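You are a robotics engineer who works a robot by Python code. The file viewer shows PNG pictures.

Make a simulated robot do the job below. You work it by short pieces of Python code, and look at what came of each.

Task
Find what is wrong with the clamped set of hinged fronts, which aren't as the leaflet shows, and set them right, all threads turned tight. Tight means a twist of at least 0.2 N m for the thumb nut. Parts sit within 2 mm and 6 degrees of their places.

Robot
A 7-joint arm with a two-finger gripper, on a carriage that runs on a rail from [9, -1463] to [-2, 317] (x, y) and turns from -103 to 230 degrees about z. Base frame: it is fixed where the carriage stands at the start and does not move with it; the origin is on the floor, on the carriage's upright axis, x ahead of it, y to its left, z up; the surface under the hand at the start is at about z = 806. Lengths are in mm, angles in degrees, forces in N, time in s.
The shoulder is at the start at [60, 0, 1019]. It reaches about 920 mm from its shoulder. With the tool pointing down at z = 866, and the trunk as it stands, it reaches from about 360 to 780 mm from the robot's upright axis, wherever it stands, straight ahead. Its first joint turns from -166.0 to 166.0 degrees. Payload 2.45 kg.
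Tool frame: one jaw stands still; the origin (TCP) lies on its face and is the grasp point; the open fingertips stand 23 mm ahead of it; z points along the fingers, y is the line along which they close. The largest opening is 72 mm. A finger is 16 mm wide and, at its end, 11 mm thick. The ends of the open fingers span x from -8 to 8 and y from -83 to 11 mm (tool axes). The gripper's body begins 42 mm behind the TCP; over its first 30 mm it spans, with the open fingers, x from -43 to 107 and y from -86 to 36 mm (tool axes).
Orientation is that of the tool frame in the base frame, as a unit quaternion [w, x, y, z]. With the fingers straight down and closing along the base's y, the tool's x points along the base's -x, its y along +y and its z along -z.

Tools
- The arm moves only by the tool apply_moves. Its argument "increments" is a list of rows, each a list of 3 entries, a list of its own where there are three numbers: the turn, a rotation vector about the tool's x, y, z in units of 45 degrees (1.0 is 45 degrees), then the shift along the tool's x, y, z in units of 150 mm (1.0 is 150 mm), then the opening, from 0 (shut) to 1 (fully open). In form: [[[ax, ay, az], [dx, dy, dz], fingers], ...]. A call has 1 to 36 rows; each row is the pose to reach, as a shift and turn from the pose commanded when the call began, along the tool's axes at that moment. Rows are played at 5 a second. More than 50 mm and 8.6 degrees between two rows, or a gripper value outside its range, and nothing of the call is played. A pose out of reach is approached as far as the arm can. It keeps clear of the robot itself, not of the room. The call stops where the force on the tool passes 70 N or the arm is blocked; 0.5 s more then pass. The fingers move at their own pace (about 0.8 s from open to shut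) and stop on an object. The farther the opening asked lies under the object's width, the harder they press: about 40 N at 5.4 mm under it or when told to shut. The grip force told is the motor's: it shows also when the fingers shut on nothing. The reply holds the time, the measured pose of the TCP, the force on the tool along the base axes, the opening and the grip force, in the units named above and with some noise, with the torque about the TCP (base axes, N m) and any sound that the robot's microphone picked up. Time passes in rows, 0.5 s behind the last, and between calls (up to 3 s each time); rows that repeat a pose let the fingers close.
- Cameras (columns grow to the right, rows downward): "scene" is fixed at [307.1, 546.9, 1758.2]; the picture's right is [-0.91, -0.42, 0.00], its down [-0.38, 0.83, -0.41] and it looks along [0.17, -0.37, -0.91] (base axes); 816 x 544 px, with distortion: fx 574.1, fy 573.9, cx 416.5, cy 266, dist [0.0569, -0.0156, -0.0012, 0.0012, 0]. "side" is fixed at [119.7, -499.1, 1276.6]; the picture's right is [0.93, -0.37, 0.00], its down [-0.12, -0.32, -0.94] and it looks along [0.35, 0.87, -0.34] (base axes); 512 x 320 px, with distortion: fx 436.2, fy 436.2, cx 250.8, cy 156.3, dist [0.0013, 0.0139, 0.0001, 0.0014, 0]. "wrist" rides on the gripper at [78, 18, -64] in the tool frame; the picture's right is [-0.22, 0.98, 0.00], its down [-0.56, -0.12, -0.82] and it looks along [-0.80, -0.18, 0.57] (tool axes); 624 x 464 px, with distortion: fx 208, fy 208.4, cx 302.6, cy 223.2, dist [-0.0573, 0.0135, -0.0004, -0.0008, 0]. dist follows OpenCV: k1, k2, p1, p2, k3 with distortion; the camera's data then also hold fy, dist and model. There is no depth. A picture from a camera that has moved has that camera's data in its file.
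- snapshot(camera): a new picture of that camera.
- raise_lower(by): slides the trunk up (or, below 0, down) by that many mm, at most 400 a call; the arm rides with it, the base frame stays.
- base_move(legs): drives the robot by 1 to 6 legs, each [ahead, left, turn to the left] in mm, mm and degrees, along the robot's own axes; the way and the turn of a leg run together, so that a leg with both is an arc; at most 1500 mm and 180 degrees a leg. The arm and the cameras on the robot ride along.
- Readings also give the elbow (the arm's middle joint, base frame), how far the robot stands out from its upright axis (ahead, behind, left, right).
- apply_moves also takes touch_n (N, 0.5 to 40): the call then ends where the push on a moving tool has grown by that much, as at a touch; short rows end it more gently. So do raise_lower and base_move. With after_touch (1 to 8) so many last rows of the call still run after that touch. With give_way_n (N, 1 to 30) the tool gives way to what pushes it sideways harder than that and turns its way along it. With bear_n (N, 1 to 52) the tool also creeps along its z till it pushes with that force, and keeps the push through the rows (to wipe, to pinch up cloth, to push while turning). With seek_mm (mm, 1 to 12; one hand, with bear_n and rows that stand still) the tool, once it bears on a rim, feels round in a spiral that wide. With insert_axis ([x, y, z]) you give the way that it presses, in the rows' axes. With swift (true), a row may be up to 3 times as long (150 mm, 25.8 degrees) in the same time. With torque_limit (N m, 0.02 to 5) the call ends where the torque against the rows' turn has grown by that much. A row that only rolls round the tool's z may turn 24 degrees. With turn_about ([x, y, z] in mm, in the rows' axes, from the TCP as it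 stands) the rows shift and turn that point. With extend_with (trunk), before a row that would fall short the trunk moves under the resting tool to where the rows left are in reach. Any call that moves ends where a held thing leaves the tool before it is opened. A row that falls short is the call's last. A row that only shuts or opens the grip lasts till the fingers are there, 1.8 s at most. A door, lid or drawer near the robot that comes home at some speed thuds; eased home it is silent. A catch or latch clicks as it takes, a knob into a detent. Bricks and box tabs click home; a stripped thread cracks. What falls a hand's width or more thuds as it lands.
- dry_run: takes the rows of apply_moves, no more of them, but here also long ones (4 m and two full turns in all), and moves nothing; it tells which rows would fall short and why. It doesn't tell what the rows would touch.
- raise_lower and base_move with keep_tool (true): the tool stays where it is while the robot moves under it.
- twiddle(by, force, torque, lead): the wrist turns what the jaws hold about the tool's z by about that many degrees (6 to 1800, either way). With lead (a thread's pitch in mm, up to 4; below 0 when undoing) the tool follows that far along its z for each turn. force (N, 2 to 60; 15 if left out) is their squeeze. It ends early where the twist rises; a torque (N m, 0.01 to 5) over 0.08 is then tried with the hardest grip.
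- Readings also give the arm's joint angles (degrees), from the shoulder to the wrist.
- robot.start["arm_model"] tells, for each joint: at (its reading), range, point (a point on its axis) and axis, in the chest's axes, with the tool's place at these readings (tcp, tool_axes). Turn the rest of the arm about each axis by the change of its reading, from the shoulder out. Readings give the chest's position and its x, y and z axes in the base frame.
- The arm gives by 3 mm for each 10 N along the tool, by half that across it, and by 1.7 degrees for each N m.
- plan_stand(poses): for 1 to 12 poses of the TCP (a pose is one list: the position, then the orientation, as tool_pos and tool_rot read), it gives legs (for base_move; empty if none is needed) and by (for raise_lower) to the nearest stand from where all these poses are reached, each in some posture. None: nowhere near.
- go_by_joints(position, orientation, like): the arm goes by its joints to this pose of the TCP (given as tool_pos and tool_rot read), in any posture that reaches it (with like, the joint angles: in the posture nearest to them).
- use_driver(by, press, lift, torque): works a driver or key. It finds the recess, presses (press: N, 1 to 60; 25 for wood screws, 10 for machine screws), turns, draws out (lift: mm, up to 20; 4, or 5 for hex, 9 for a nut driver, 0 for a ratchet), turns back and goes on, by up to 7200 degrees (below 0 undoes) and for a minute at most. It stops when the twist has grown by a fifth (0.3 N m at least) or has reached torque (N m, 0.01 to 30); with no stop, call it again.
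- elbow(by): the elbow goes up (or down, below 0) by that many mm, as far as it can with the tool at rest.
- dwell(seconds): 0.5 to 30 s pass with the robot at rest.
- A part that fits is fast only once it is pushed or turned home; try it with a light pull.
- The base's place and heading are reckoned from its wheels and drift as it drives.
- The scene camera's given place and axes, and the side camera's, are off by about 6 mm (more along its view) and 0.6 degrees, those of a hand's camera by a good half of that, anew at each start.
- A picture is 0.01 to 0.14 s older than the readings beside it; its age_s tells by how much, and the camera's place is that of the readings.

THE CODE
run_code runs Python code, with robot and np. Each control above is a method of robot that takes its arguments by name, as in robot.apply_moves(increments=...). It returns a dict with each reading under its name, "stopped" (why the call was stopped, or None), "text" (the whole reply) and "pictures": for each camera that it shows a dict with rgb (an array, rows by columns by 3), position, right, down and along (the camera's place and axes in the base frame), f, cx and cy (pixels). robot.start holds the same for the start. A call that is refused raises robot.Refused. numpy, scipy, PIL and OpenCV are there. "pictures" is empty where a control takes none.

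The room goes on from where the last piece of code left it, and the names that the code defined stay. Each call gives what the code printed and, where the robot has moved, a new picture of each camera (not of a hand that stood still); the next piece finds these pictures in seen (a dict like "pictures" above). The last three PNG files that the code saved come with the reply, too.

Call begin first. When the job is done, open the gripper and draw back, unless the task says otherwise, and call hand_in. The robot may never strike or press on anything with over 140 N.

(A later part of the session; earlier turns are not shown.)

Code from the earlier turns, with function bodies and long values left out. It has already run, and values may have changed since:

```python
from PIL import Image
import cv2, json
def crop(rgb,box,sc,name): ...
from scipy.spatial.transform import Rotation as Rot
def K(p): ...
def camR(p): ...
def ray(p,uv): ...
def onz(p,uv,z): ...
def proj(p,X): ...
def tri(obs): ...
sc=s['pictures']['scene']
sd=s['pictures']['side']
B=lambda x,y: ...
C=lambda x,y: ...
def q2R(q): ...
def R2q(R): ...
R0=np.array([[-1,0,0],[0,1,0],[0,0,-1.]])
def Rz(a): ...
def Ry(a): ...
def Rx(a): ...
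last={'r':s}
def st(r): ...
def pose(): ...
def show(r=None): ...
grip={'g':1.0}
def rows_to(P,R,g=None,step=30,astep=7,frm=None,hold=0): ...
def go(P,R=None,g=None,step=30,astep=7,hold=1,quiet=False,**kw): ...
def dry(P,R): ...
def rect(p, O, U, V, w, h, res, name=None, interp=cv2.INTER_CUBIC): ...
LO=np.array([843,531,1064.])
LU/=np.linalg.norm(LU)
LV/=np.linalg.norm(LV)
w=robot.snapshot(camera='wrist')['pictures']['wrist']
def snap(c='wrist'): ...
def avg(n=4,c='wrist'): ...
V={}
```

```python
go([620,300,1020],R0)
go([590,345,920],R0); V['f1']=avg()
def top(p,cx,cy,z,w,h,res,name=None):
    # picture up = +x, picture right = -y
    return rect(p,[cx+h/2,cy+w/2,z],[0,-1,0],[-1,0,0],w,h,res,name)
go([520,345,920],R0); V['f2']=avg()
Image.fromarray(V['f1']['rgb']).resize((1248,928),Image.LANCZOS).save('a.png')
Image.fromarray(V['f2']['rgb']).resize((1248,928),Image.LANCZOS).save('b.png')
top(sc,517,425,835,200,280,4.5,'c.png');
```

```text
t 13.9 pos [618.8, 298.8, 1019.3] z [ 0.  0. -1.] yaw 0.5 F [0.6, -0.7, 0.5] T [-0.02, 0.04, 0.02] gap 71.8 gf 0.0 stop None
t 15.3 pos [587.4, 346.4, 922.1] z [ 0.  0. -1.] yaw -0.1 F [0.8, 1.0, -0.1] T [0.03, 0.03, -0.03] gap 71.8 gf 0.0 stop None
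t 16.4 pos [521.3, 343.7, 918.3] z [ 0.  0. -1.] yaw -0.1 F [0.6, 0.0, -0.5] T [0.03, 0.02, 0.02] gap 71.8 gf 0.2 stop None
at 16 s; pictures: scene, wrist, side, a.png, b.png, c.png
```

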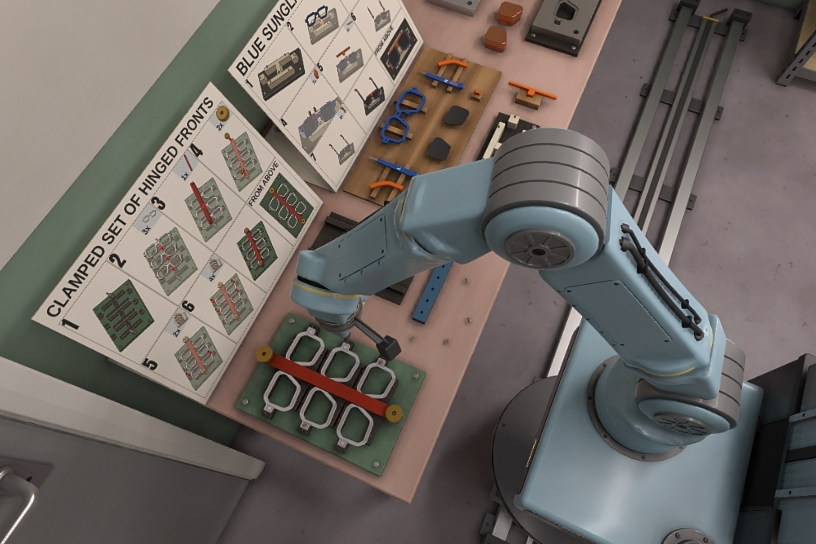

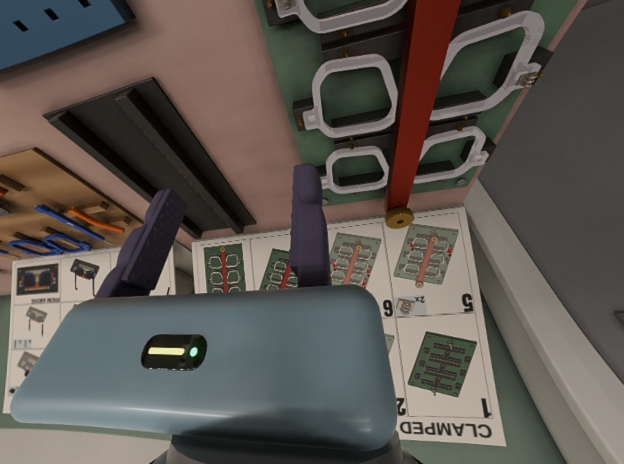

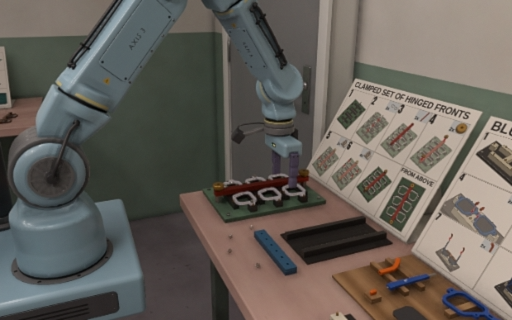

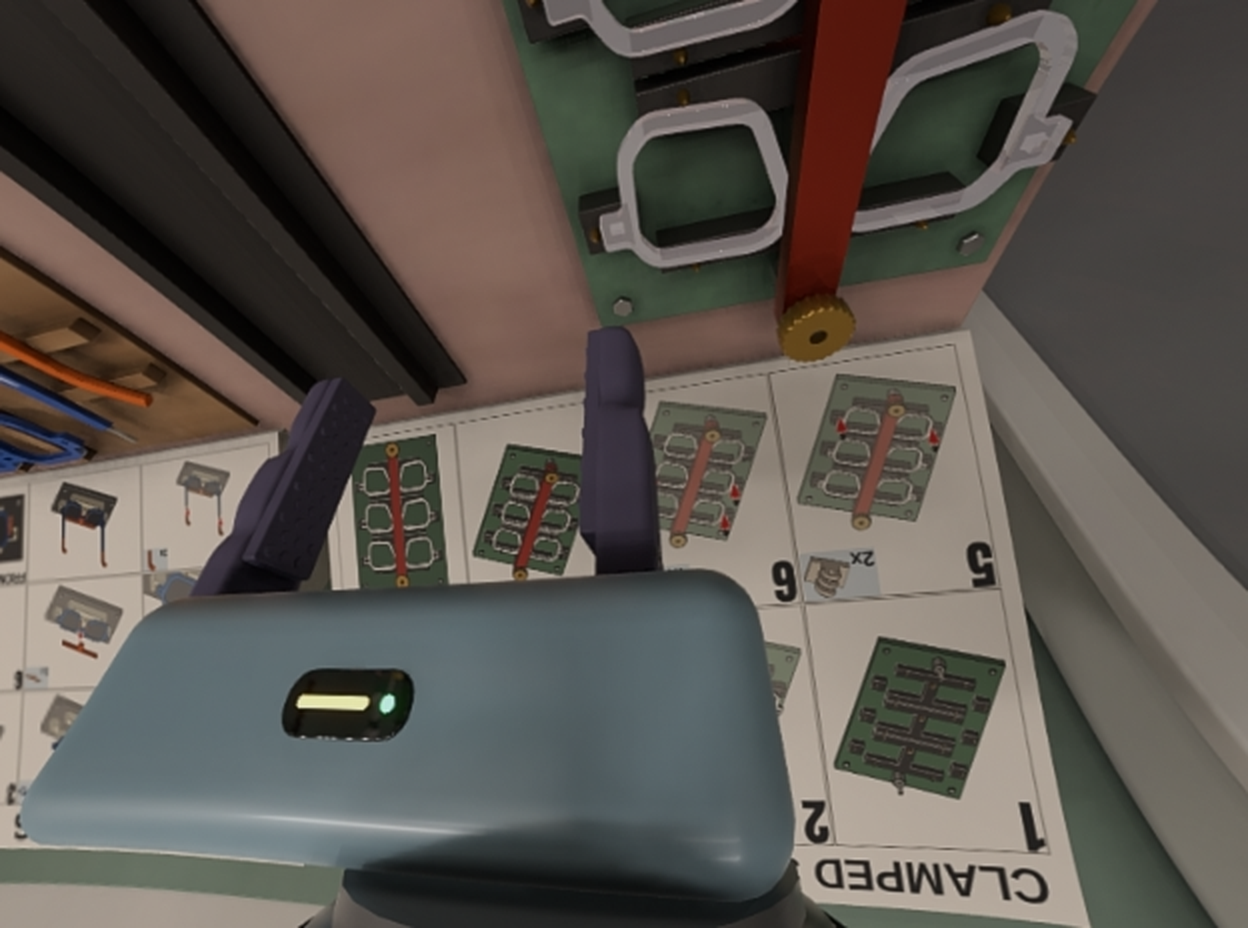

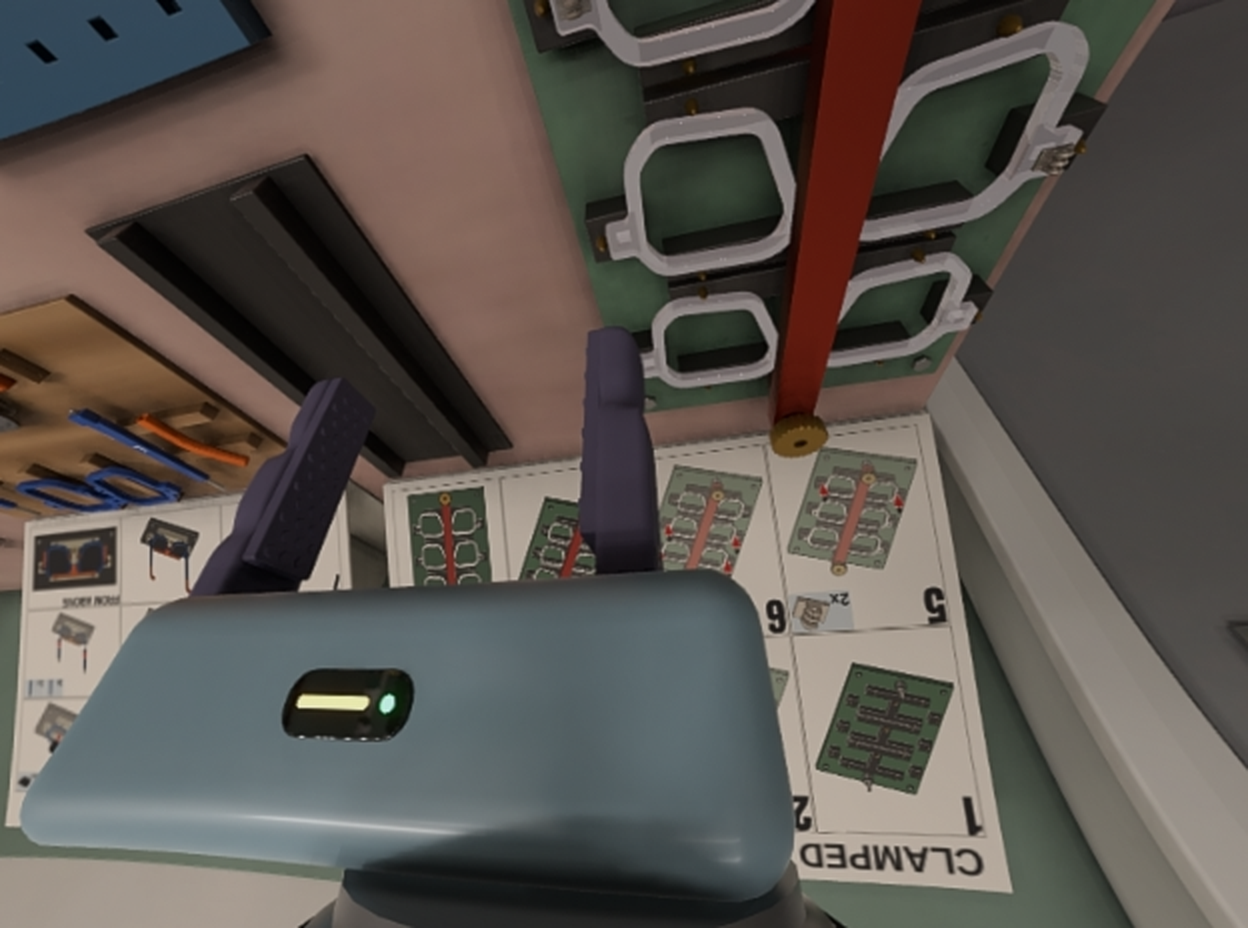

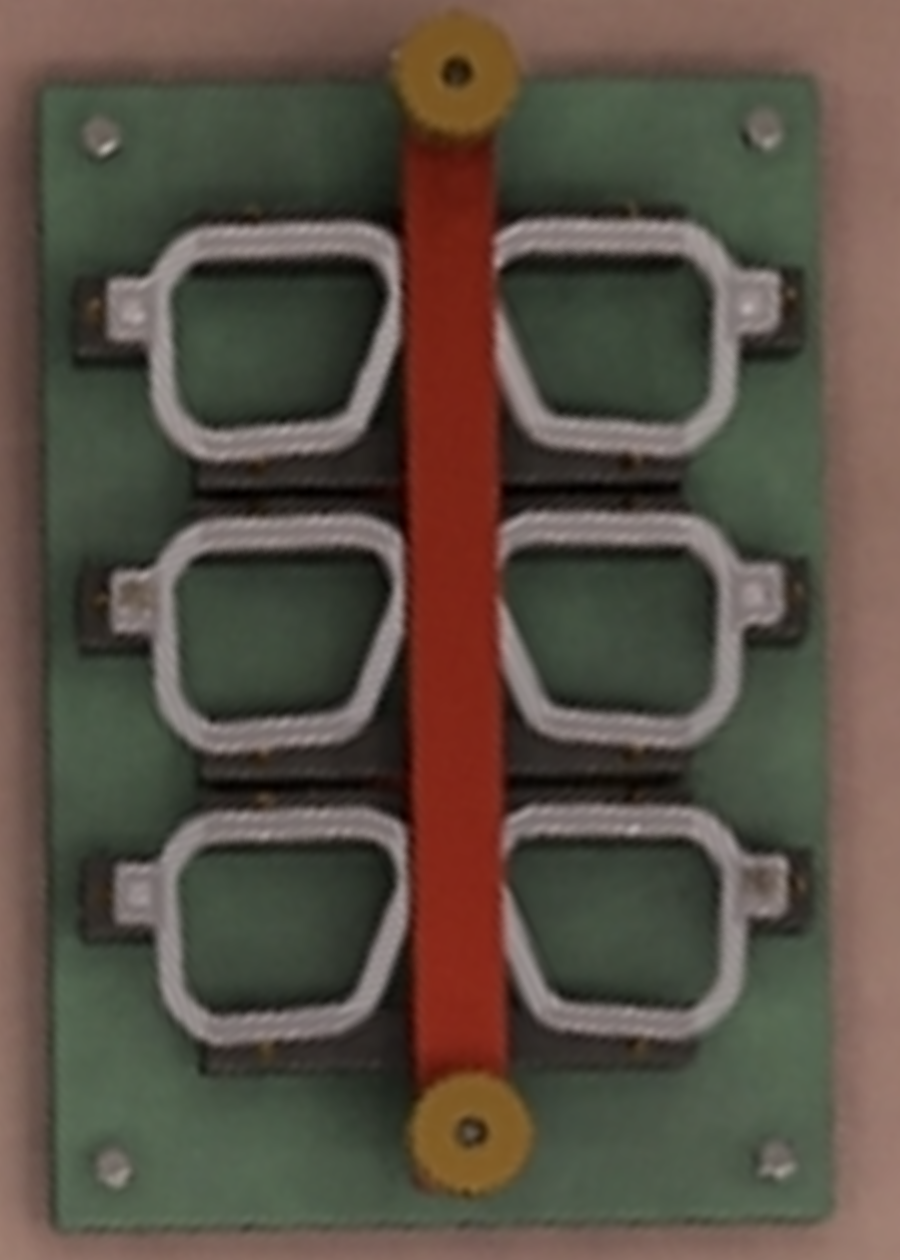

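```python
rs=[robot.snapshot(camera='wrist') for i in range(6)]
print(rs[0].keys())
for r in rs: print(r.get('tool_pos'),r.get('tool_rot'),r['pictures']['wrist']['position'],r.get('time_s'))
go([430,240,920],R0)
go([425,245,870],R0); V['h1']=avg()
Image.fromarray(V['h1']['rgb']).crop((100,0,560,260)).resize((1380,780),Image.LANCZOS).save('a.png')
```

```text
dict_keys(['stopped', 'text', 'taken', 'pictures'])
None None [443.6 362.  982.7] None
None None [443.6 362.  982.7] None
None None [443.6 362.  982.7] None
None None [443.6 362.  982.7] None
None None [443.6 362.  982.7] None
None None [443.6 362.  982.7] None
t 17.9 pos [431.6, 239.4, 919.2] z [-0.  0. -1.] yaw -0.0 F [-0.8, -0.6, 0.0] T [-0.03, -0.01, -0.05] gap 71.8 gf 0.0 stop None
t 18.8 pos [425.3, 247.4, 871.3] z [-0.  0. -1.] yaw -0.1 F [0.4, -0.2, 0.0] T [0.07, -0.01, 0.04] gap 71.8 gf 0.1 stop None
at 19 s; pictures: scene, wrist, side, a.png
```

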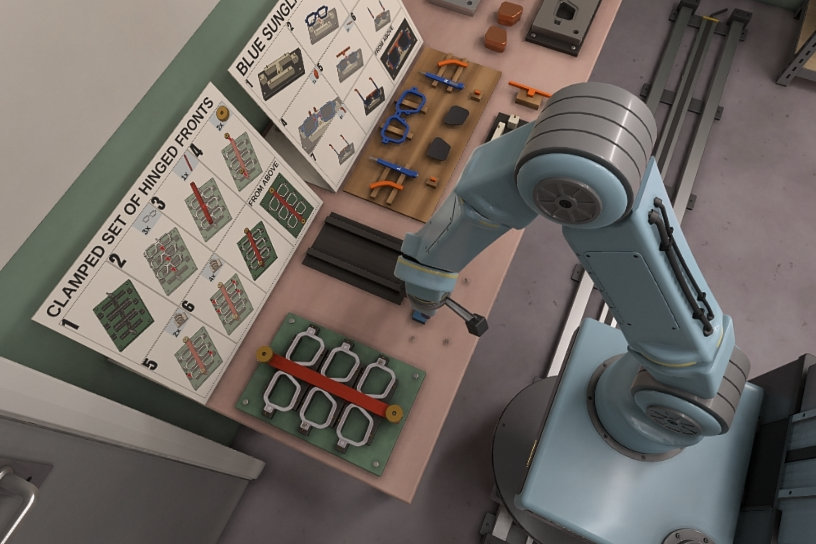

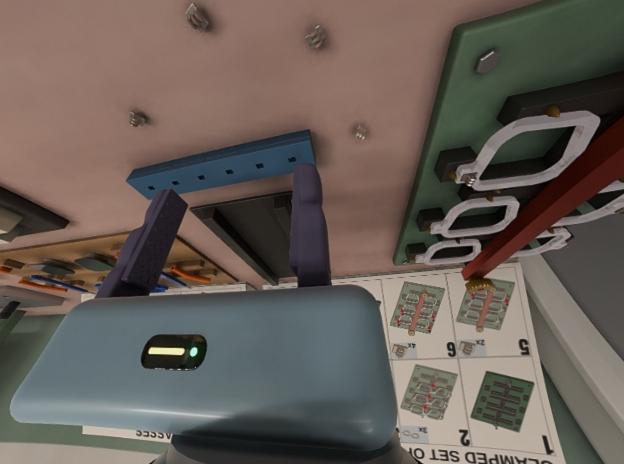

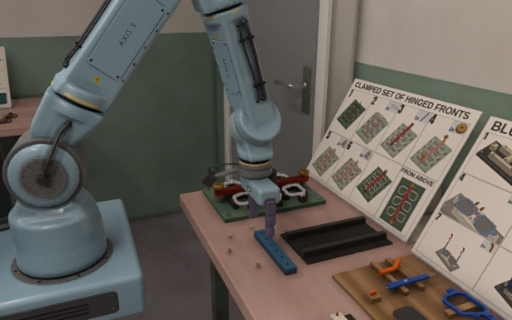

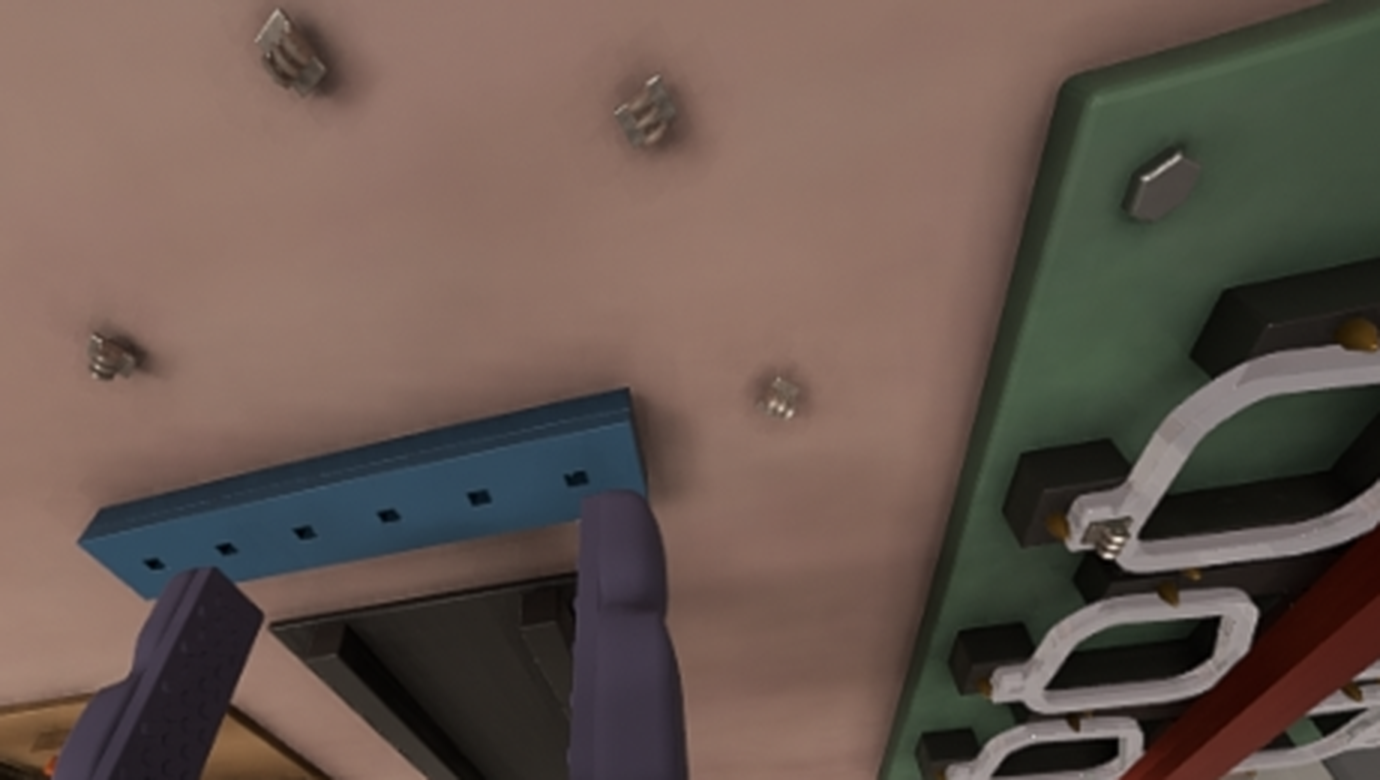

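```python
p=V['h1']
H={}
for n,uv in dict(h1=(360,132),h2=(316,37),h3=(197,17),h4=(137,118)).items():
    H[n]=onz(p,uv,808); print(n,H[n])
go([400,215,860],R0,g=0,hold=4)
go([400,215,840],R0)
r=go([400,215,822],R0,step=2,touch_n=2)
print(r['text'])
V['t']=avg()
r=st(robot.dwell(seconds=0.5)); show()
```

```text
h1 [427.55 284.16 808.  ]
h2 [373.11 264.3  808.  ]
h3 [354.09 213.56 808.  ]
h4 [386.04 148.01 808.  ]
t 20.0 pos [398.8, 211.3, 860.7] z [ 0.  0. -1.] yaw 0.5 F [-0.3, 0.6, 0.2] T [-0.04, 0.0, 0.0] gap 0.0 gf 29.3 stop None
t 20.7 pos [400.5, 217.2, 839.3] z [ 0.  0. -1.] yaw -0.1 F [0.4, -1.3, 0.4] T [0.02, 0.01, -0.01] gap 0.0 gf 29.2 stop None
t 23.2 pos [398.9, 216.0, 823.1] z [-0.01 -0.   -1.  ] yaw -0.1 F [-0.2, -0.6, 0.4] T [0.01, -0.01, -0.02] gap 0.0 gf 29.4 stop stopped in row 10: the force on the tool changed by as much as was asked; the commanded pose now lies on the row's line, as far along as the tool got
time_s: 23.2
tool_pos: [398.9, 216.0, 823.1]
tool_rot: [-0.004, 0.001, 1.0, -0.001]
contact_force: [-0.2, -0.6, 0.4]
wrist_torque: [0.01, -0.01, -0.02]
finger_gap: 0.0
gripper_force: 29.4
joint angles: [7.2, 36.3, 2.4, 137.7, -15.3, 7.6, 6.1]
elbow: [329.3, 212.3, 1322.2]
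joints allow a turn about the tool's z of: [270.0, -230.0]
trunk travel left (down, up): [-502.0, 88.0]
robot x, y, heading: [-3.5, 246.1, -0.0]
stands out: [449.0, 228.0, 280.0, 1922.0]
chest position: [-1.2, 247.2, 1019.2]
chest axes: [[1.0, -0.003, 0.0], [0.003, 1.0, 0.0], [0.0, 0.0, 1.0]]
stopped in row 10: the force on the tool changed by as much as was asked; the commanded pose now lies on the row's line, as far along as the tool got
t 23.7 pos [399.0, 216.0, 823.1] z [-0. -0. -1.] yaw -0.2 F [0.1, 0.4, 0.1] T [-0.03, 0.04, 0.02] gap 0.0 gf 29.7 stop None
at 24 s; pictures: scene, wrist, side
```

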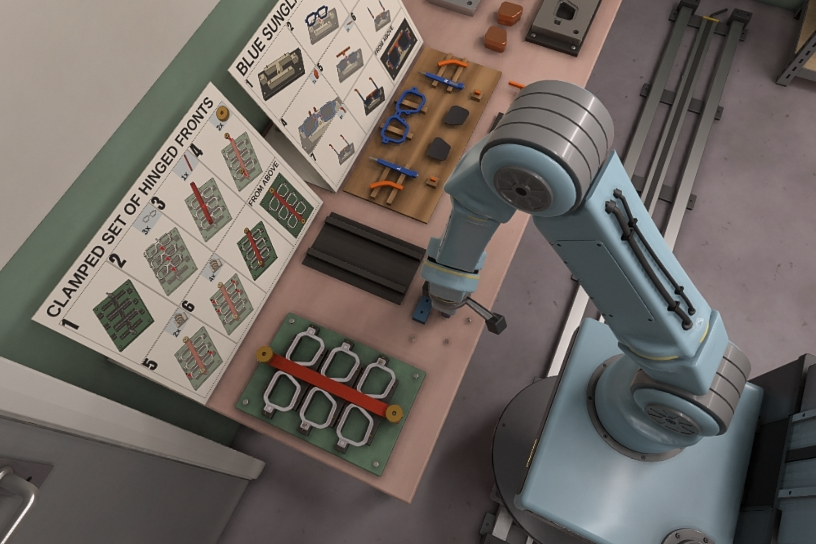

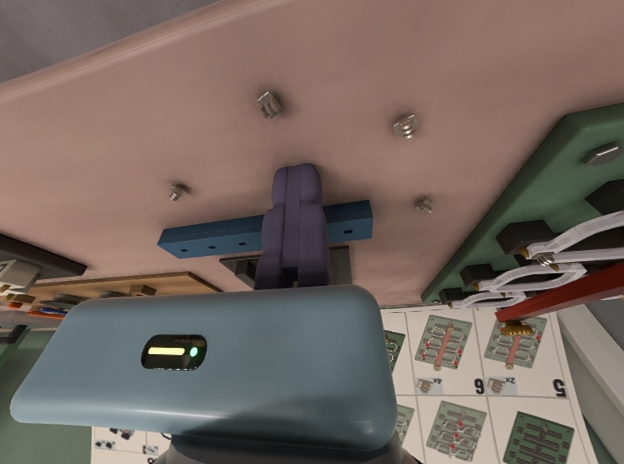

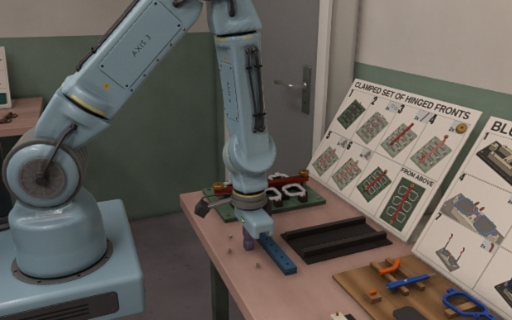

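```python
def rel(d=(0,0,0),rv=(0,0,0),g=None,n=1,hold=3,quiet=False,**kw):
    # shift d and turn rv (deg) in base axes
    R=pose()[1]
    if g is not None: grip['g']=g
    dd=R.T@np.array(d,float); rr=R.T@np.array(rv,float)
    n=max(n,int(np.ceil(np.linalg.norm(dd)/30)),int(np.ceil(np.linalg.norm(rr)/7)))
    rows=[[list(map(float,rr*i/n/45)),list(map(float,dd*i/n/150)),float(grip['g'])] for i in range(1,n+1)]
    rows+= [rows[-1]]*hold
    r=st(robot.apply_moves(increments=rows,**kw))
    if not quiet or r['stopped']: show(r)
    return r
for i in range(6):
    r=rel([0,0,-0.5],hold=4)
    if r['contact_force'][2]>3: break
rel([0,0,8])
for n,a,b in [('h1',(360,132),(425,204)),('h2',(316,37),(405,126)),('h3',(197,17),(269,104)),('h4',(137,118),(177,191))]:
    print(n,tri([(V['h1'],a),(V['t'],b)]))
def tiles(items,half=18,sc=12,name='a.png',cols=4):
    ims=[]
    for p,uv in items:
        u,v=int(round(uv[0])),int(round(uv[1]))
        ims.append(Image.fromarray(p['rgb']).crop((u-half,v-half,u+half,v+half)).resize((2*half*sc,2*half*sc),Image.BICUBIC))
    n=len(ims);cols=min(cols,n);rows=(n+cols-1)//cols;W=2*half*sc
    o=Image.new('RGB',(cols*W,rows*W))
    for i,im in enumerate(ims): o.paste(im,((i%cols)*W,(i//cols)*W))
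    o.save(name)
tiles([(V['h1'],uv) for uv in [(360,132),(316,37),(197,17),(137,118)]]+[(V['t'],uv) for uv in [(425,204),(405,126),(269,104),(177,191)]],sc=10)
```

```text
t 24.8 pos [398.9, 216.0, 823.0] z [-0. -0. -1.] yaw -0.2 F [0.0, 0.9, 2.8] T [0.01, 0.0, -0.03] gap 0.0 gf 29.6 stop None
t 25.9 pos [398.9, 216.0, 823.0] z [-0. -0. -1.] yaw -0.2 F [0.2, -0.2, 3.9] T [0.0, -0.02, 0.03] gap 0.0 gf 29.4 stop None
t 27.6 pos [399.9, 216.5, 830.9] z [-0.01  0.   -1.  ] yaw -0.1 F [0.3, 0.3, 0.4] T [-0.02, -0.01, 0.02] gap 0.0 gf 29.3 stop None
h1 (array([428.23, 284.61, 806.62]), [array([ 0.3, -0.4]), array([-0.5,  0.3])])
h2 (array([373.37, 264.33, 806.68]), [array([ 0., -0.]), array([-0.1,  0. ])])
h3 (array([354.3 , 212.24, 804.61]), [array([ 0., -0.]), array([-0.1,  0. ])])
h4 (array([386.81, 145.37, 805.54]), [array([-0.5,  0.1]), array([ 0.5, -0.2])])
at 28 s; pictures: scene, wrist, side, a.png
```

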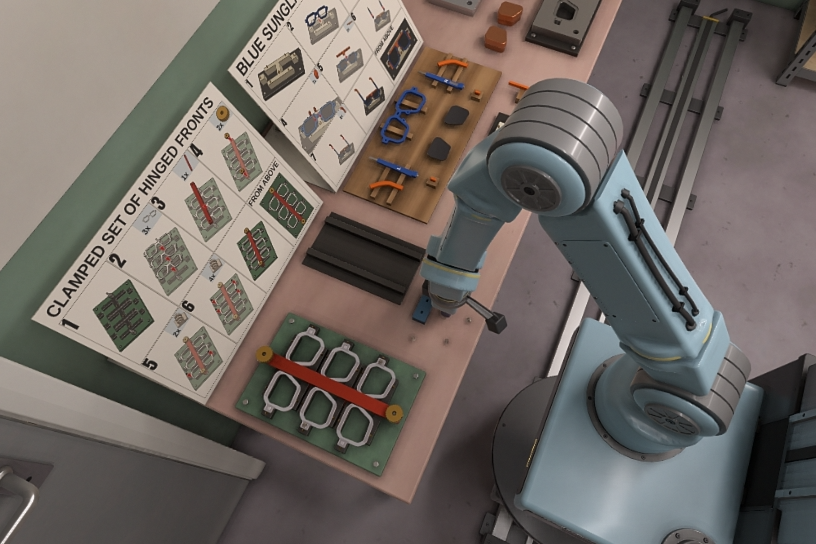

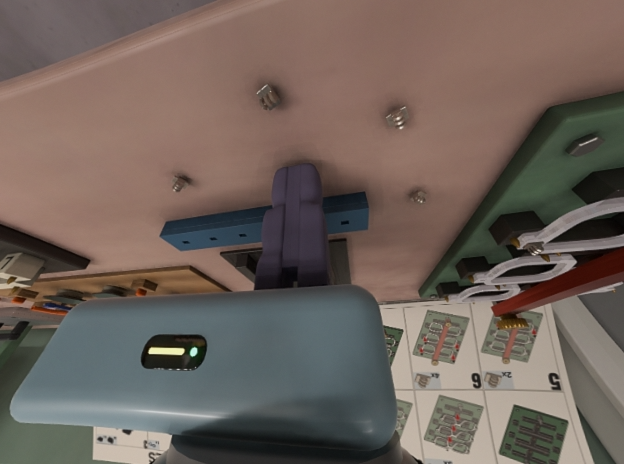

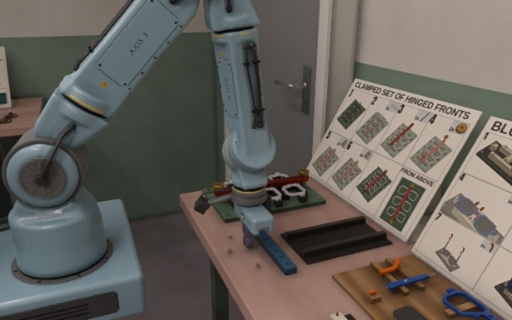

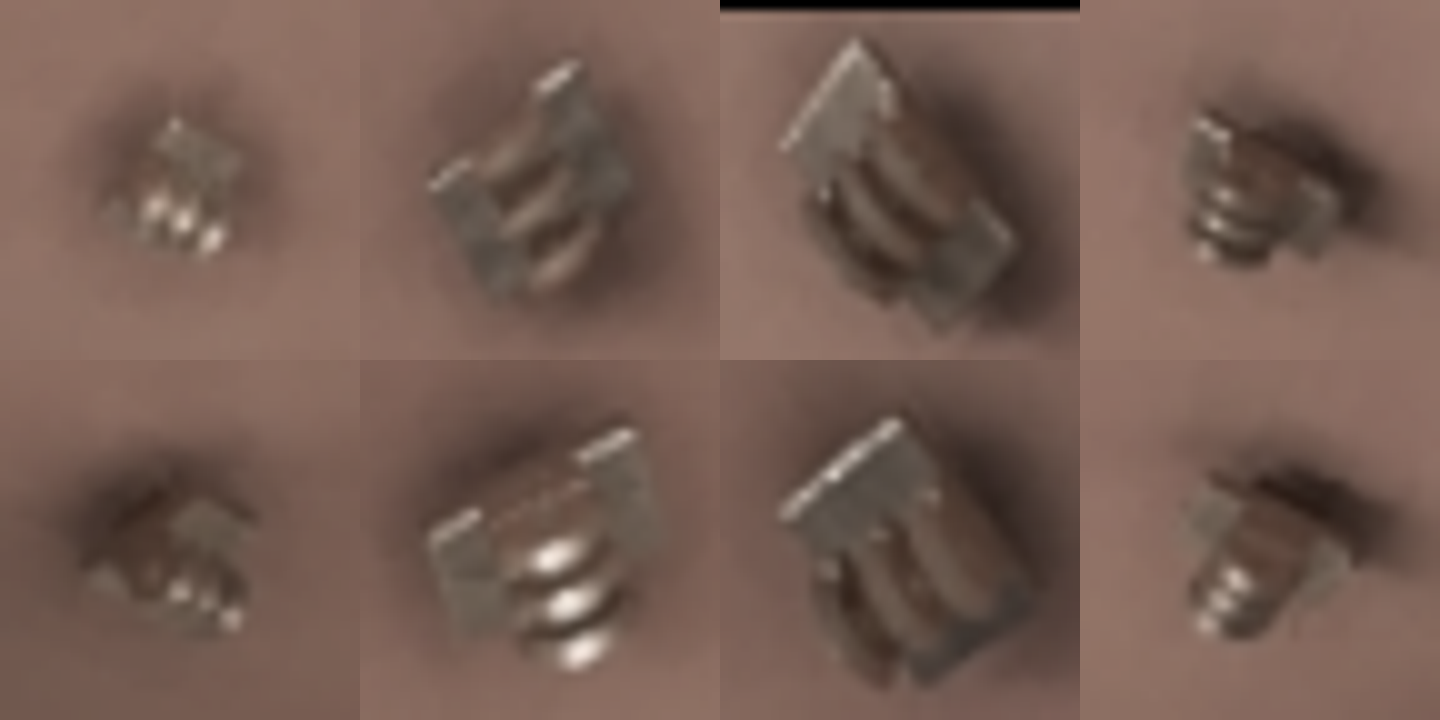

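```python
go([420,215,930],R0)
r=st(robot.raise_lower(by=-150,keep_tool=True)); print(r['text'])
```

```text
t 29.1 pos [419.7, 214.7, 929.9] z [ 0.  0. -1.] yaw -0.1 F [-0.6, -0.4, 0.3] T [0.02, 0.0, 0.03] gap 0.0 gf 29.3 stop None
time_s: 31.9
tool_pos: [420.0, 214.7, 930.1]
tool_rot: [0.001, 0.001, 1.0, 0.001]
contact_force: [0.8, -0.4, -0.2]
wrist_torque: [-0.01, 0.0, 0.0]
finger_gap: 0.0
gripper_force: 29.6
joint angles: [17.4, 5.7, 13.3, 120.5, -18.5, 63.0, -20.5]
elbow: [136.7, 234.3, 1270.0]
trunk travel left (down, up): [-352.0, 238.0]
robot x, y, heading: [-3.5, 246.1, -0.0]
stands out: [477.0, 228.0, 280.0, 1922.0]
chest position: [-0.9, 248.6, 871.8]
chest axes: [[1.0, -0.003, 0.0], [0.003, 1.0, 0.0], [0.0, 0.0, 1.0]]
at 32 s; pictures: scene, wrist, side
```

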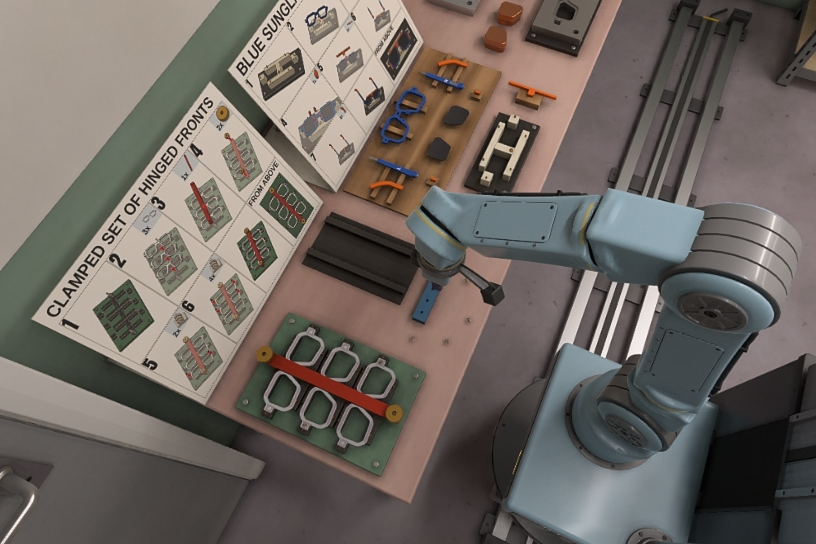

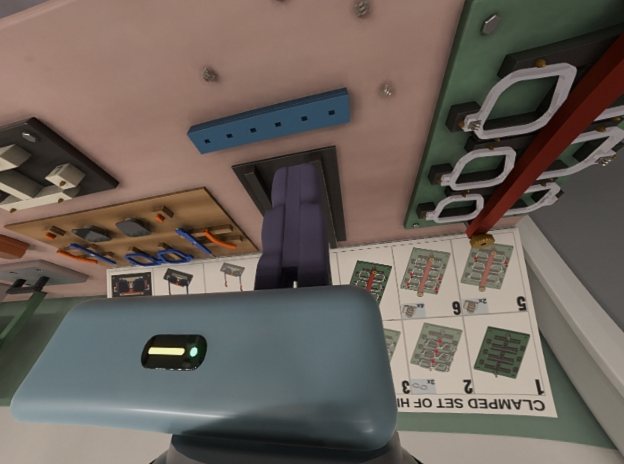

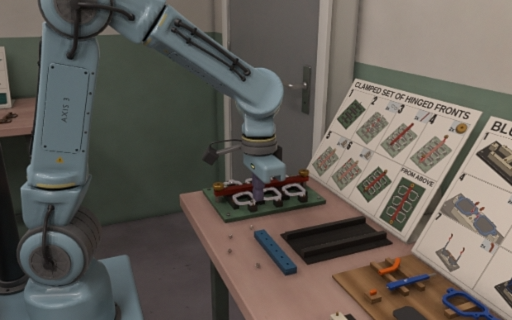

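```python
def view(n=3):
    p=avg(n); r=last['r']; p['tp']=np.array(r['tool_pos'],float); p['tq']=np.array(r['tool_rot'],float); return p
CAL=[]
cB=np.array([433,178,0.])
def Ryaw(a,t=0): return Rz(a)@Ry(-t)@R0   # t>0: camera side goes down
for a,t,z,off in [(0,0,930,(40,0)),(0,0,870,(40,0)),(0,0,870,(25,-50)),(45,0,870,(35,0)),(90,0,875,(45,-30)),(135,0,875,(40,0)),(135,0,930,(40,-20)),(90,0,930,(50,-30)),(0,15,890,(60,0)),(0,-15,890,(0,-10)),(-45,0,870,(35,0)),(-90,0,875,(45,-30)),(-135,0,875,(40,0)),(-135,0,930,(40,-20)),(-90,0,930,(50,-30)),(-45,0,930,(20,-30))]:
    P=cB+Rz(a)@np.array([off[0],off[1],z])
    r=go(P,Ryaw(a,t),hold=3,quiet=True)
    if r['stopped']: break
    CAL.append(view()); print(a,t,r['tool_pos'],r['joint angles'])
o=Image.new('RGB',(4*416,4*200))
for i,p in enumerate(CAL): o.paste(Image.fromarray(p['rgb']).crop((0,0,624,300)).resize((416,200)),((i%4)*416,(i//4)*200))
o.save('a.png')
```

```text
0 0 [473.1, 179.2, 930.7] [19.0, 13.0, 11.5, 110.6, -21.0, 66.3, -24.4]
0 0 [472.6, 176.2, 869.7] [18.4, 17.9, 10.7, 115.8, -19.2, 54.8, -19.6]
0 0 [458.7, 128.6, 870.4] [24.2, 17.3, 9.2, 116.6, -17.9, 53.9, -27.4]
45 0 [457.6, 202.2, 868.6] [23.0, 16.2, 19.9, 119.5, -21.8, 52.9, -57.5]
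90 0 [463.1, 223.6, 874.5] [27.4, 17.1, 29.2, 118.3, -26.1, 55.0, -96.3]
135 0 [405.6, 206.8, 875.9] [40.9, 10.5, 38.2, 128.1, -22.9, 51.3, -145.0]
135 0 [418.4, 219.6, 930.3] [40.6, 6.8, 39.5, 120.6, -22.6, 63.7, -150.6]
90 0 [462.2, 227.1, 929.5] [33.3, 12.8, 35.7, 113.4, -26.7, 66.0, -101.6]
0 15 [492.7, 179.2, 890.3] [23.6, 13.4, 16.0, 119.5, -12.3, 38.3, -16.7]
0 -15 [432.5, 166.9, 889.5] [21.4, 17.5, 13.1, 113.2, -28.3, 76.2, -26.0]
-45 0 [458.9, 155.2, 869.8] [16.7, 16.3, 4.6, 117.5, -16.4, 54.3, 19.5]
-90 0 [402.4, 132.8, 877.3] [13.9, 10.0, -5.1, 125.8, -12.1, 51.4, 56.3]
-135 0 [406.0, 150.2, 873.4] [5.6, 10.3, -11.2, 126.3, -10.8, 51.0, 103.2]
-135 0 [389.1, 164.6, 930.0] [3.6, 2.8, -10.8, 123.7, -16.6, 62.9, 103.4]
-90 0 [404.4, 124.9, 930.0] [9.4, 6.2, -10.7, 119.4, -15.9, 63.9, 51.7]
-45 0 [424.9, 145.1, 930.5] [10.6, 7.8, -5.5, 117.4, -16.7, 64.3, 10.8]
at 62 s; pictures: scene, wrist, side, a.png
```

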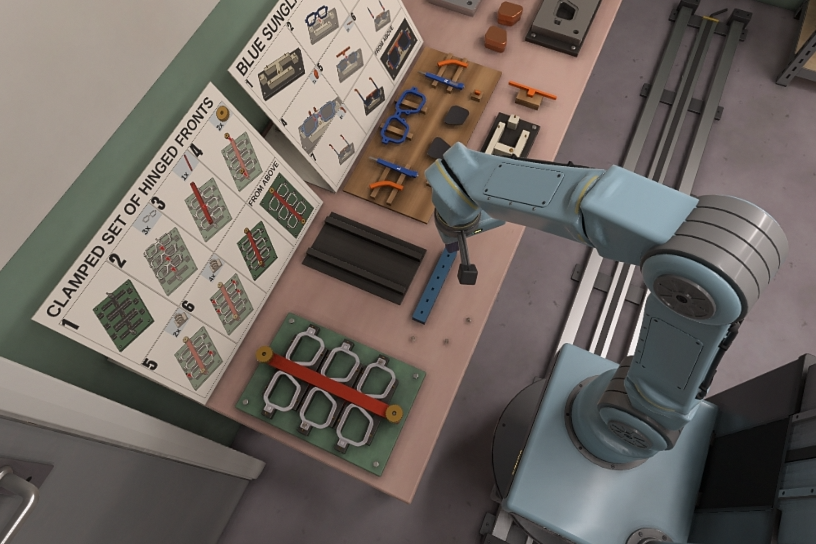

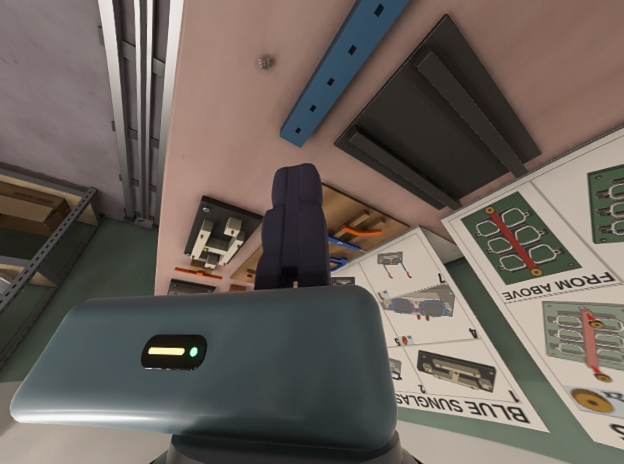

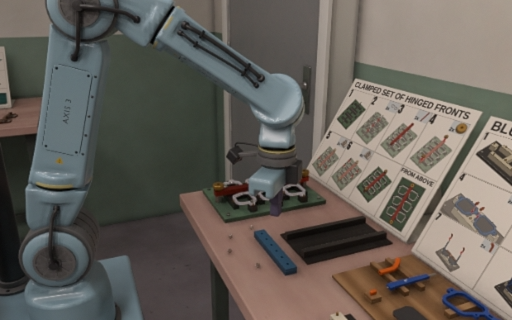

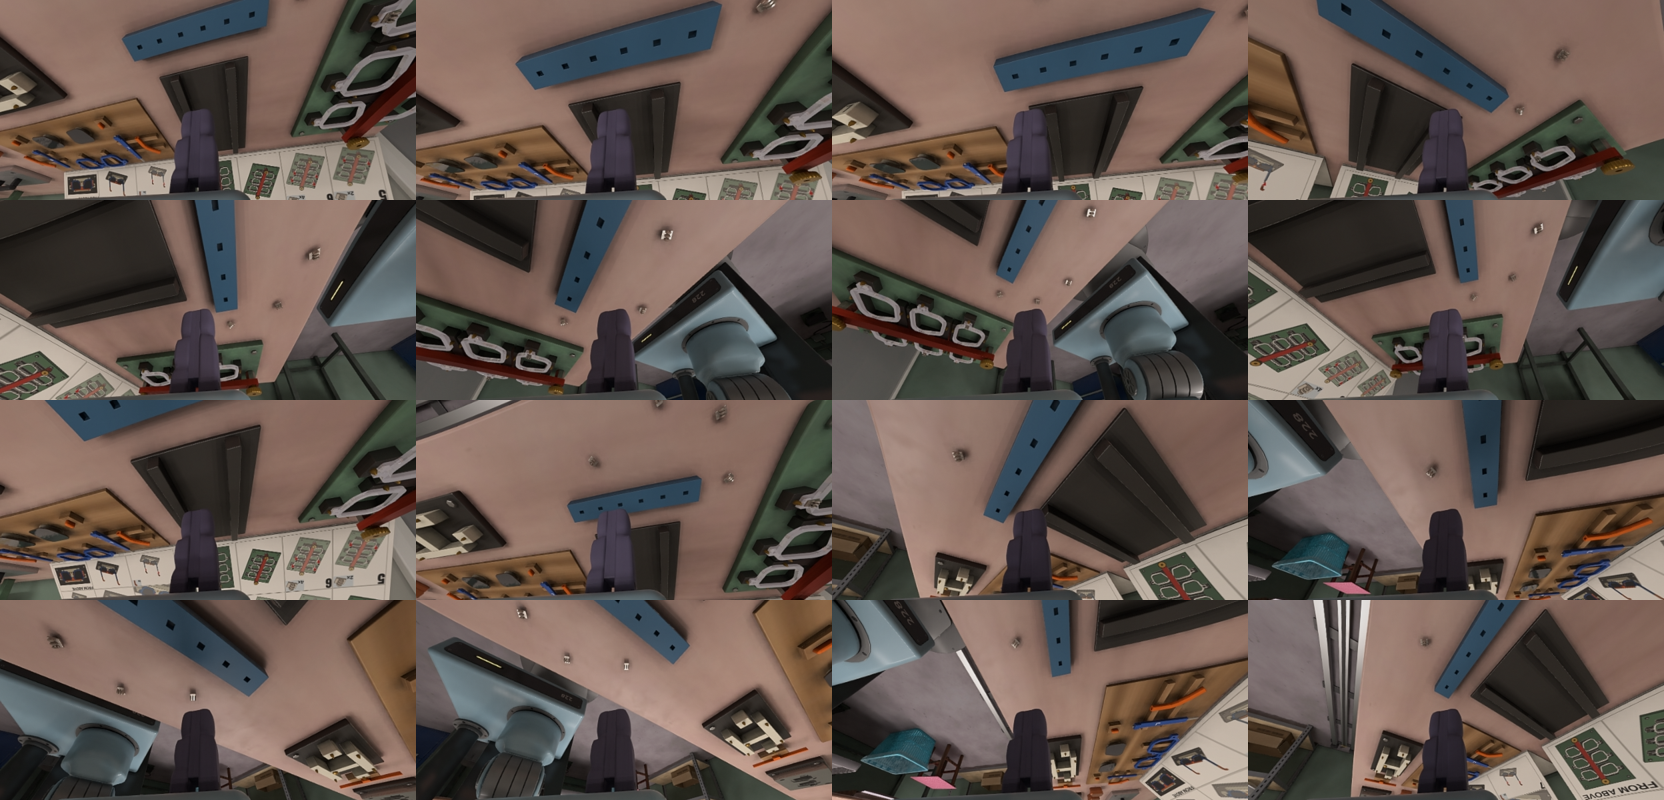

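```python
from scipy import ndimage as ndi
from scipy.optimize import least_squares
X0=tri([(V['h1'],(292,159.3)),(V['t'],(350,232))]);print(X0)
holes0=np.array([[433+0.3*i,237-24*i,813.] for i in range(6)])
def holepix(p,z=813):
    res=6; im=top(p,433,177,z,40,160,res) if 0 else rect(p,[413,260,z],[0,-1,0],[1,0,0],166,40,res,interp=cv2.INTER_LINEAR)
    b=im[...,2].astype(float)-im[...,0]
    blue=b>0.5*np.percentile(b,90)
    fill=ndi.binary_fill_holes(blue); hol=fill&~blue
    lab,n=ndi.label(hol); out={}
    for k in range(1,n+1):
        m=lab==k
        if not 100<m.sum()<1100: continue
        m2=ndi.binary_dilation(m,iterations=5); ring=ndi.binary_dilation(m2,iterations=2)&~m2
        bg=np.median(im[...,2][ring]); lo=np.percentile(im[...,2][m],60)
        wgt=np.clip((bg*0.92-im[...,2])/(bg*0.92-lo),0,1)*m2
        v,u=ndi.center_of_mass(wgt)
        X=np.array([413+(v+.5)/res,260-(u+.5)/res,z])
        i=np.argmin(np.linalg.norm(holes0-X,axis=1))
        if np.linalg.norm(holes0[i]-X)<9: out[i]=(proj(p,X)[0],X,m.sum()/36)
    return out
OBS=[]
for j,p in enumerate(CAL):
    o=holepix(p); print(j,{k:v[1][:2].round(1).tolist() for k,v in o.items()})
    for k,v in o.items():
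        if v[0][1]>6: OBS.append((j,k,v[0]))
def corr(p,c):
    q=dict(p); R=camR(p); 
    u,_,vt=np.linalg.svd(R); R=u@vt
    q['position']=p['position']+R@c[:3]; R2=R@Rot.from_rotvec(c[3:6],degrees=True).as_matrix()
    q['right'],q['down'],q['along']=R2[:,0],R2[:,1],R2[:,2]; return q
def resid(x):
    ps=[corr(p,x[:6]) for p in CAL]; Hs=x[6:].reshape(-1,3)
    return np.concatenate([proj(ps[j],Hs[k])[0]-uv for j,k,uv in OBS])
f=least_squares(resid,np.r_[np.zeros(6),holes0.ravel()],loss='soft_l1',f_scale=0.5)
print(f.x[:6],f.x[6:].reshape(-1,3),np.sqrt(np.mean(f.fun**2)))
rr=f.fun.reshape(-1,2)
for j in range(len(CAL)): print(j,np.mean([rr[i] for i,o in enumerate(OBS) if o[0]==j],0))
```

```text
(array([431.31, 237.79, 818.29]), [array([ 0.5, -0.5]), array([-0.6,  0.5])])
0 {np.int64(0): [434.9, 237.5], np.int64(1): [435.1, 212.8], np.int64(2): [435.3, 188.3], np.int64(3): [435.5, 163.7], np.int64(4): [435.7, 139.1], np.int64(5): [435.9, 114.5]}
1 {np.int64(0): [434.2, 237.9], np.int64(1): [434.4, 213.1], np.int64(2): [434.6, 188.3], np.int64(3): [434.9, 163.6], np.int64(4): [435.0, 138.9], np.int64(5): [435.3, 114.3]}
2 {np.int64(0): [435.6, 240.8], np.int64(1): [435.7, 215.8], np.int64(2): [435.8, 190.7], np.int64(3): [436.1, 165.7], np.int64(4): [436.2, 140.9], np.int64(5): [436.4, 116.0]}
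3 {np.int64(0): [438.0, 237.0], np.int64(1): [438.3, 212.2], np.int64(2): [438.5, 187.3], np.int64(3): [438.7, 162.6], np.int64(4): [438.9, 137.9], np.int64(5): [439.1, 113.3]}
4 {np.int64(0): [441.2, 237.3], np.int64(2): [441.5, 188.3], np.int64(1): [441.3, 212.8]}
5 {}
6 {}
7 {np.int64(0): [440.8, 237.0], np.int64(1): [440.9, 212.6], np.int64(2): [441.1, 188.2]}
8 {np.int64(5): [435.0, 116.3]}
9 {np.int64(0): [435.9, 239.1], np.int64(1): [436.2, 214.2], np.int64(2): [436.3, 189.4], np.int64(3): [436.4, 164.6], np.int64(4): [436.6, 139.7], np.int64(5): [436.7, 115.0]}
10 {np.int64(2): [434.9, 192.1], np.int64(3): [435.0, 167.4], np.int64(4): [435.1, 142.8], np.int64(5): [435.3, 118.3]}
11 {np.int64(3): [437.1, 171.2], np.int64(4): [437.2, 146.5], np.int64(5): [437.4, 121.7]}
12 {np.int64(4): [438.8, 148.0], np.int64(5): [439.0, 123.2]}
13 {np.int64(5): [440.7, 123.4]}
14 {np.int64(3): [438.3, 172.3], np.int64(4): [438.5, 147.9], np.int64(5): [438.6, 123.4]}
15 {np.int64(1): [434.0, 217.1], np.int64(2): [434.1, 192.8], np.int64(3): [434.2, 168.4], np.int64(4): [434.3, 144.1], np.int64(5): [434.5, 119.8]}
[ 3.87  2.94  3.84  0.26 -0.06 -0.04] [[438.2  239.33 817.48]
 [438.34 215.54 817.44]
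 [438.74 191.71 817.27]
 [439.28 167.62 816.55]
 [438.88 143.99 817.6 ]
 [439.31 120.   816.79]] 0.8170471323879233
0 [ 0.7  -0.91]
1 [1.1  0.76]
2 [-0.1  -0.47]
3 [-0.53  0.25]
4 [0.68 0.05]
numpy/_core/fromnumeric.py:3860: RuntimeWarning: Mean of empty slice.
  return _methods._mean(a, axis=axis, dtype=dtype,
numpy/_core/_methods.py:144: RuntimeWarning: invalid value encountered in scalar divide
  ret = ret.dtype.type(ret / rcount)
5 nan
6 nan
7 [-0.17 -0.32]
8 [-0.59  1.24]
9 [-0.26  0.06]
10 [-1.23 -0.72]
11 [-0.37 -0.35]
12 [ 1.12 -0.86]
13 [-0.33  0.28]
14 [-2.24  1.54]
15 [0.57 0.83]
at 62 s; pictures: none, as the robot has not moved
```

```python
cc=f.x[:6].copy(); holes0=f.x[6:].reshape(-1,3).copy()
def holepix(p,z=817,x0=418):
    res=6; im=rect(p,[x0,263,z],[0,-1,0],[1,0,0],166,40,res,interp=cv2.INTER_LINEAR)
    b=im[...,2].astype(float)-im[...,0]
    blue=b>0.5*np.percentile(b,90)
    fill=ndi.binary_fill_holes(blue); hol=fill&~blue
    lab,n=ndi.label(hol); out={}
    for k in range(1,n+1):
        m=lab==k
        if not 100<m.sum()<1100: continue
        m2=ndi.binary_dilation(m,iterations=5); ring=ndi.binary_dilation(m2,iterations=2)&~m2
        bg=np.median(im[...,2][ring]); lo=np.percentile(im[...,2][m],60)
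        wgt=np.clip((bg*0.92-im[...,2])/(bg*0.92-lo),0,1)*m2
        v,u=ndi.center_of_mass(wgt)
        X=np.array([x0+(v+.5)/res,263-(u+.5)/res,z])
        i=int(np.argmin(np.linalg.norm(holes0-X,axis=1)))
        if np.linalg.norm(holes0[i]-X)<9: out[i]=(proj(p,X)[0],X,wgt.sum()/36)
    return out
OBS=[]
for j,p in enumerate(CAL):
    o=holepix(corr(p,cc)); print(j,{k:v[1][:2].round(1).tolist()+[round(v[2])] for k,v in o.items()})
    for k,v in o.items():
        if v[0][1]>8: OBS.append((j,k,v[0]))
f=least_squares(resid,np.r_[cc,holes0.ravel()],loss='soft_l1',f_scale=0.5)
print(f.x[:6],f.x[6:].reshape(-1,3),np.sqrt(np.mean(f.fun**2)))
cc=f.x[:6].copy()
for n,a,b in [('h1',(360,132),(425,204)),('h2',(316,37),(405,126)),('h3',(197,17),(269,104)),('h4',(137,118),(177,191))]:
    H[n]=tri([(corr(V['h1'],cc),a),(corr(V['t'],cc),b)])[0]; print(n,H[n])
# nominal camera in tool
Ts=[];Rs=[]
for p in CAL:
    R=q2R(p['tq']); Ts.append(R.T@(p['position']-p['tp'])); Rs.append(R.T@camR(p))
Tc=np.mean(Ts,0); Rc=Rot.from_matrix(np.array(Rs)).mean().as_matrix(); print(Tc,np.std(Ts,0),Rc.round(4).tolist())
print('true cam in tool',Tc+Rc@cc[:3])
it=[]
for n in ['h2','h3','h4']:
    for p in CAL:
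        q=corr(p,cc); c=(H[n]-q['position'])@camR(q)
        if c[2]>0:
            uv=proj(q,H[n])[0]
            if 15<uv[0]<600 and 12<uv[1]<200 and np.linalg.norm(c)<175: it.append((p,uv))
tiles(it,half=16,sc=8,cols=6)
```

```text
0 {0: [438.7, 239.2, 16], 1: [438.9, 215.2, 16], 2: [439.1, 191.1, 15], 3: [439.3, 167.1, 15], 4: [439.5, 143.0, 14], 5: [439.7, 118.9, 14]}
1 {0: [437.9, 239.1, 16], 1: [438.1, 215.1, 16], 2: [438.3, 191.1, 16], 3: [438.5, 167.2, 17], 4: [438.7, 143.4, 16], 5: [438.9, 119.6, 15]}
2 {0: [438.8, 240.3, 13], 1: [438.9, 216.1, 13], 2: [439.0, 191.8, 12], 3: [439.2, 167.7, 14], 4: [439.3, 143.7, 13], 5: [439.5, 119.7, 14]}
3 {0: [438.0, 239.7, 10], 1: [438.3, 215.8, 12], 2: [438.5, 191.8, 13], 3: [438.8, 168.0, 17], 4: [439.0, 144.1, 18], 5: [439.2, 120.2, 18]}
4 {0: [438.7, 239.2, 13], 2: [439.0, 191.9, 19], 1: [438.8, 215.6, 16]}
5 {0: [437.5, 240.6, 16], 1: [437.5, 216.6, 15], 2: [437.6, 192.9, 17], 3: [437.7, 169.1, 19]}
6 {0: [437.7, 237.6, 12], 1: [437.8, 214.1, 14], 2: [437.9, 190.4, 17]}
7 {1: [438.3, 215.9, 15], 0: [438.2, 239.7, 11], 2: [438.5, 192.0, 17]}
8 {5: [439.0, 120.8, 16]}
9 {0: [438.4, 239.9, 10], 1: [438.7, 215.9, 11], 3: [438.9, 168.0, 10], 2: [438.8, 191.9, 9], 4: [439.1, 143.9, 10], 5: [439.2, 120.1, 11]}
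10 {2: [439.7, 191.5, 18], 3: [439.8, 167.7, 17], 4: [439.9, 143.9, 16], 5: [440.0, 120.3, 15]}
11 {3: [439.3, 167.5, 19], 4: [439.3, 143.6, 17], 5: [439.5, 119.7, 16]}
12 {2: [437.9, 191.9, 19], 3: [438.1, 168.0, 19], 4: [438.2, 144.1, 19], 5: [438.4, 120.2, 17]}
13 {3: [439.2, 168.0, 18], 4: [439.4, 144.0, 17], 5: [439.6, 120.0, 15]}
14 {3: [440.7, 168.3, 17], 4: [440.8, 144.5, 16], 5: [440.9, 120.5, 12]}
15 {1: [438.1, 215.6, 15], 2: [438.1, 191.8, 12], 3: [438.2, 167.9, 11], 4: [438.3, 144.2, 11], 5: [438.4, 120.5, 7]}
[ 4.14  1.57  3.71 -0.08 -0.19 -0.05] [[437.95 239.02 817.22]
 [438.05 215.28 817.16]
 [438.43 191.62 816.83]
 [438.68 167.92 816.77]
 [439.   143.77 816.17]
 [439.14 119.84 815.88]] 0.9536566081375277
h1 [433.12 287.28 805.74]
h2 [378.2  267.09 805.88]
h3 [359.02 215.11 804.01]
h4 [391.42 148.12 805.02]
[ 78.45  17.7  -63.64] [0.83 0.73 0.75] [[-0.2181, -0.5598, -0.7994], [0.9759, -0.1249, -0.1789], [0.0003, -0.8192, 0.5736]]
true cam in tool [ 73.7   20.88 -62.79]
at 62 s; pictures: a.png
```

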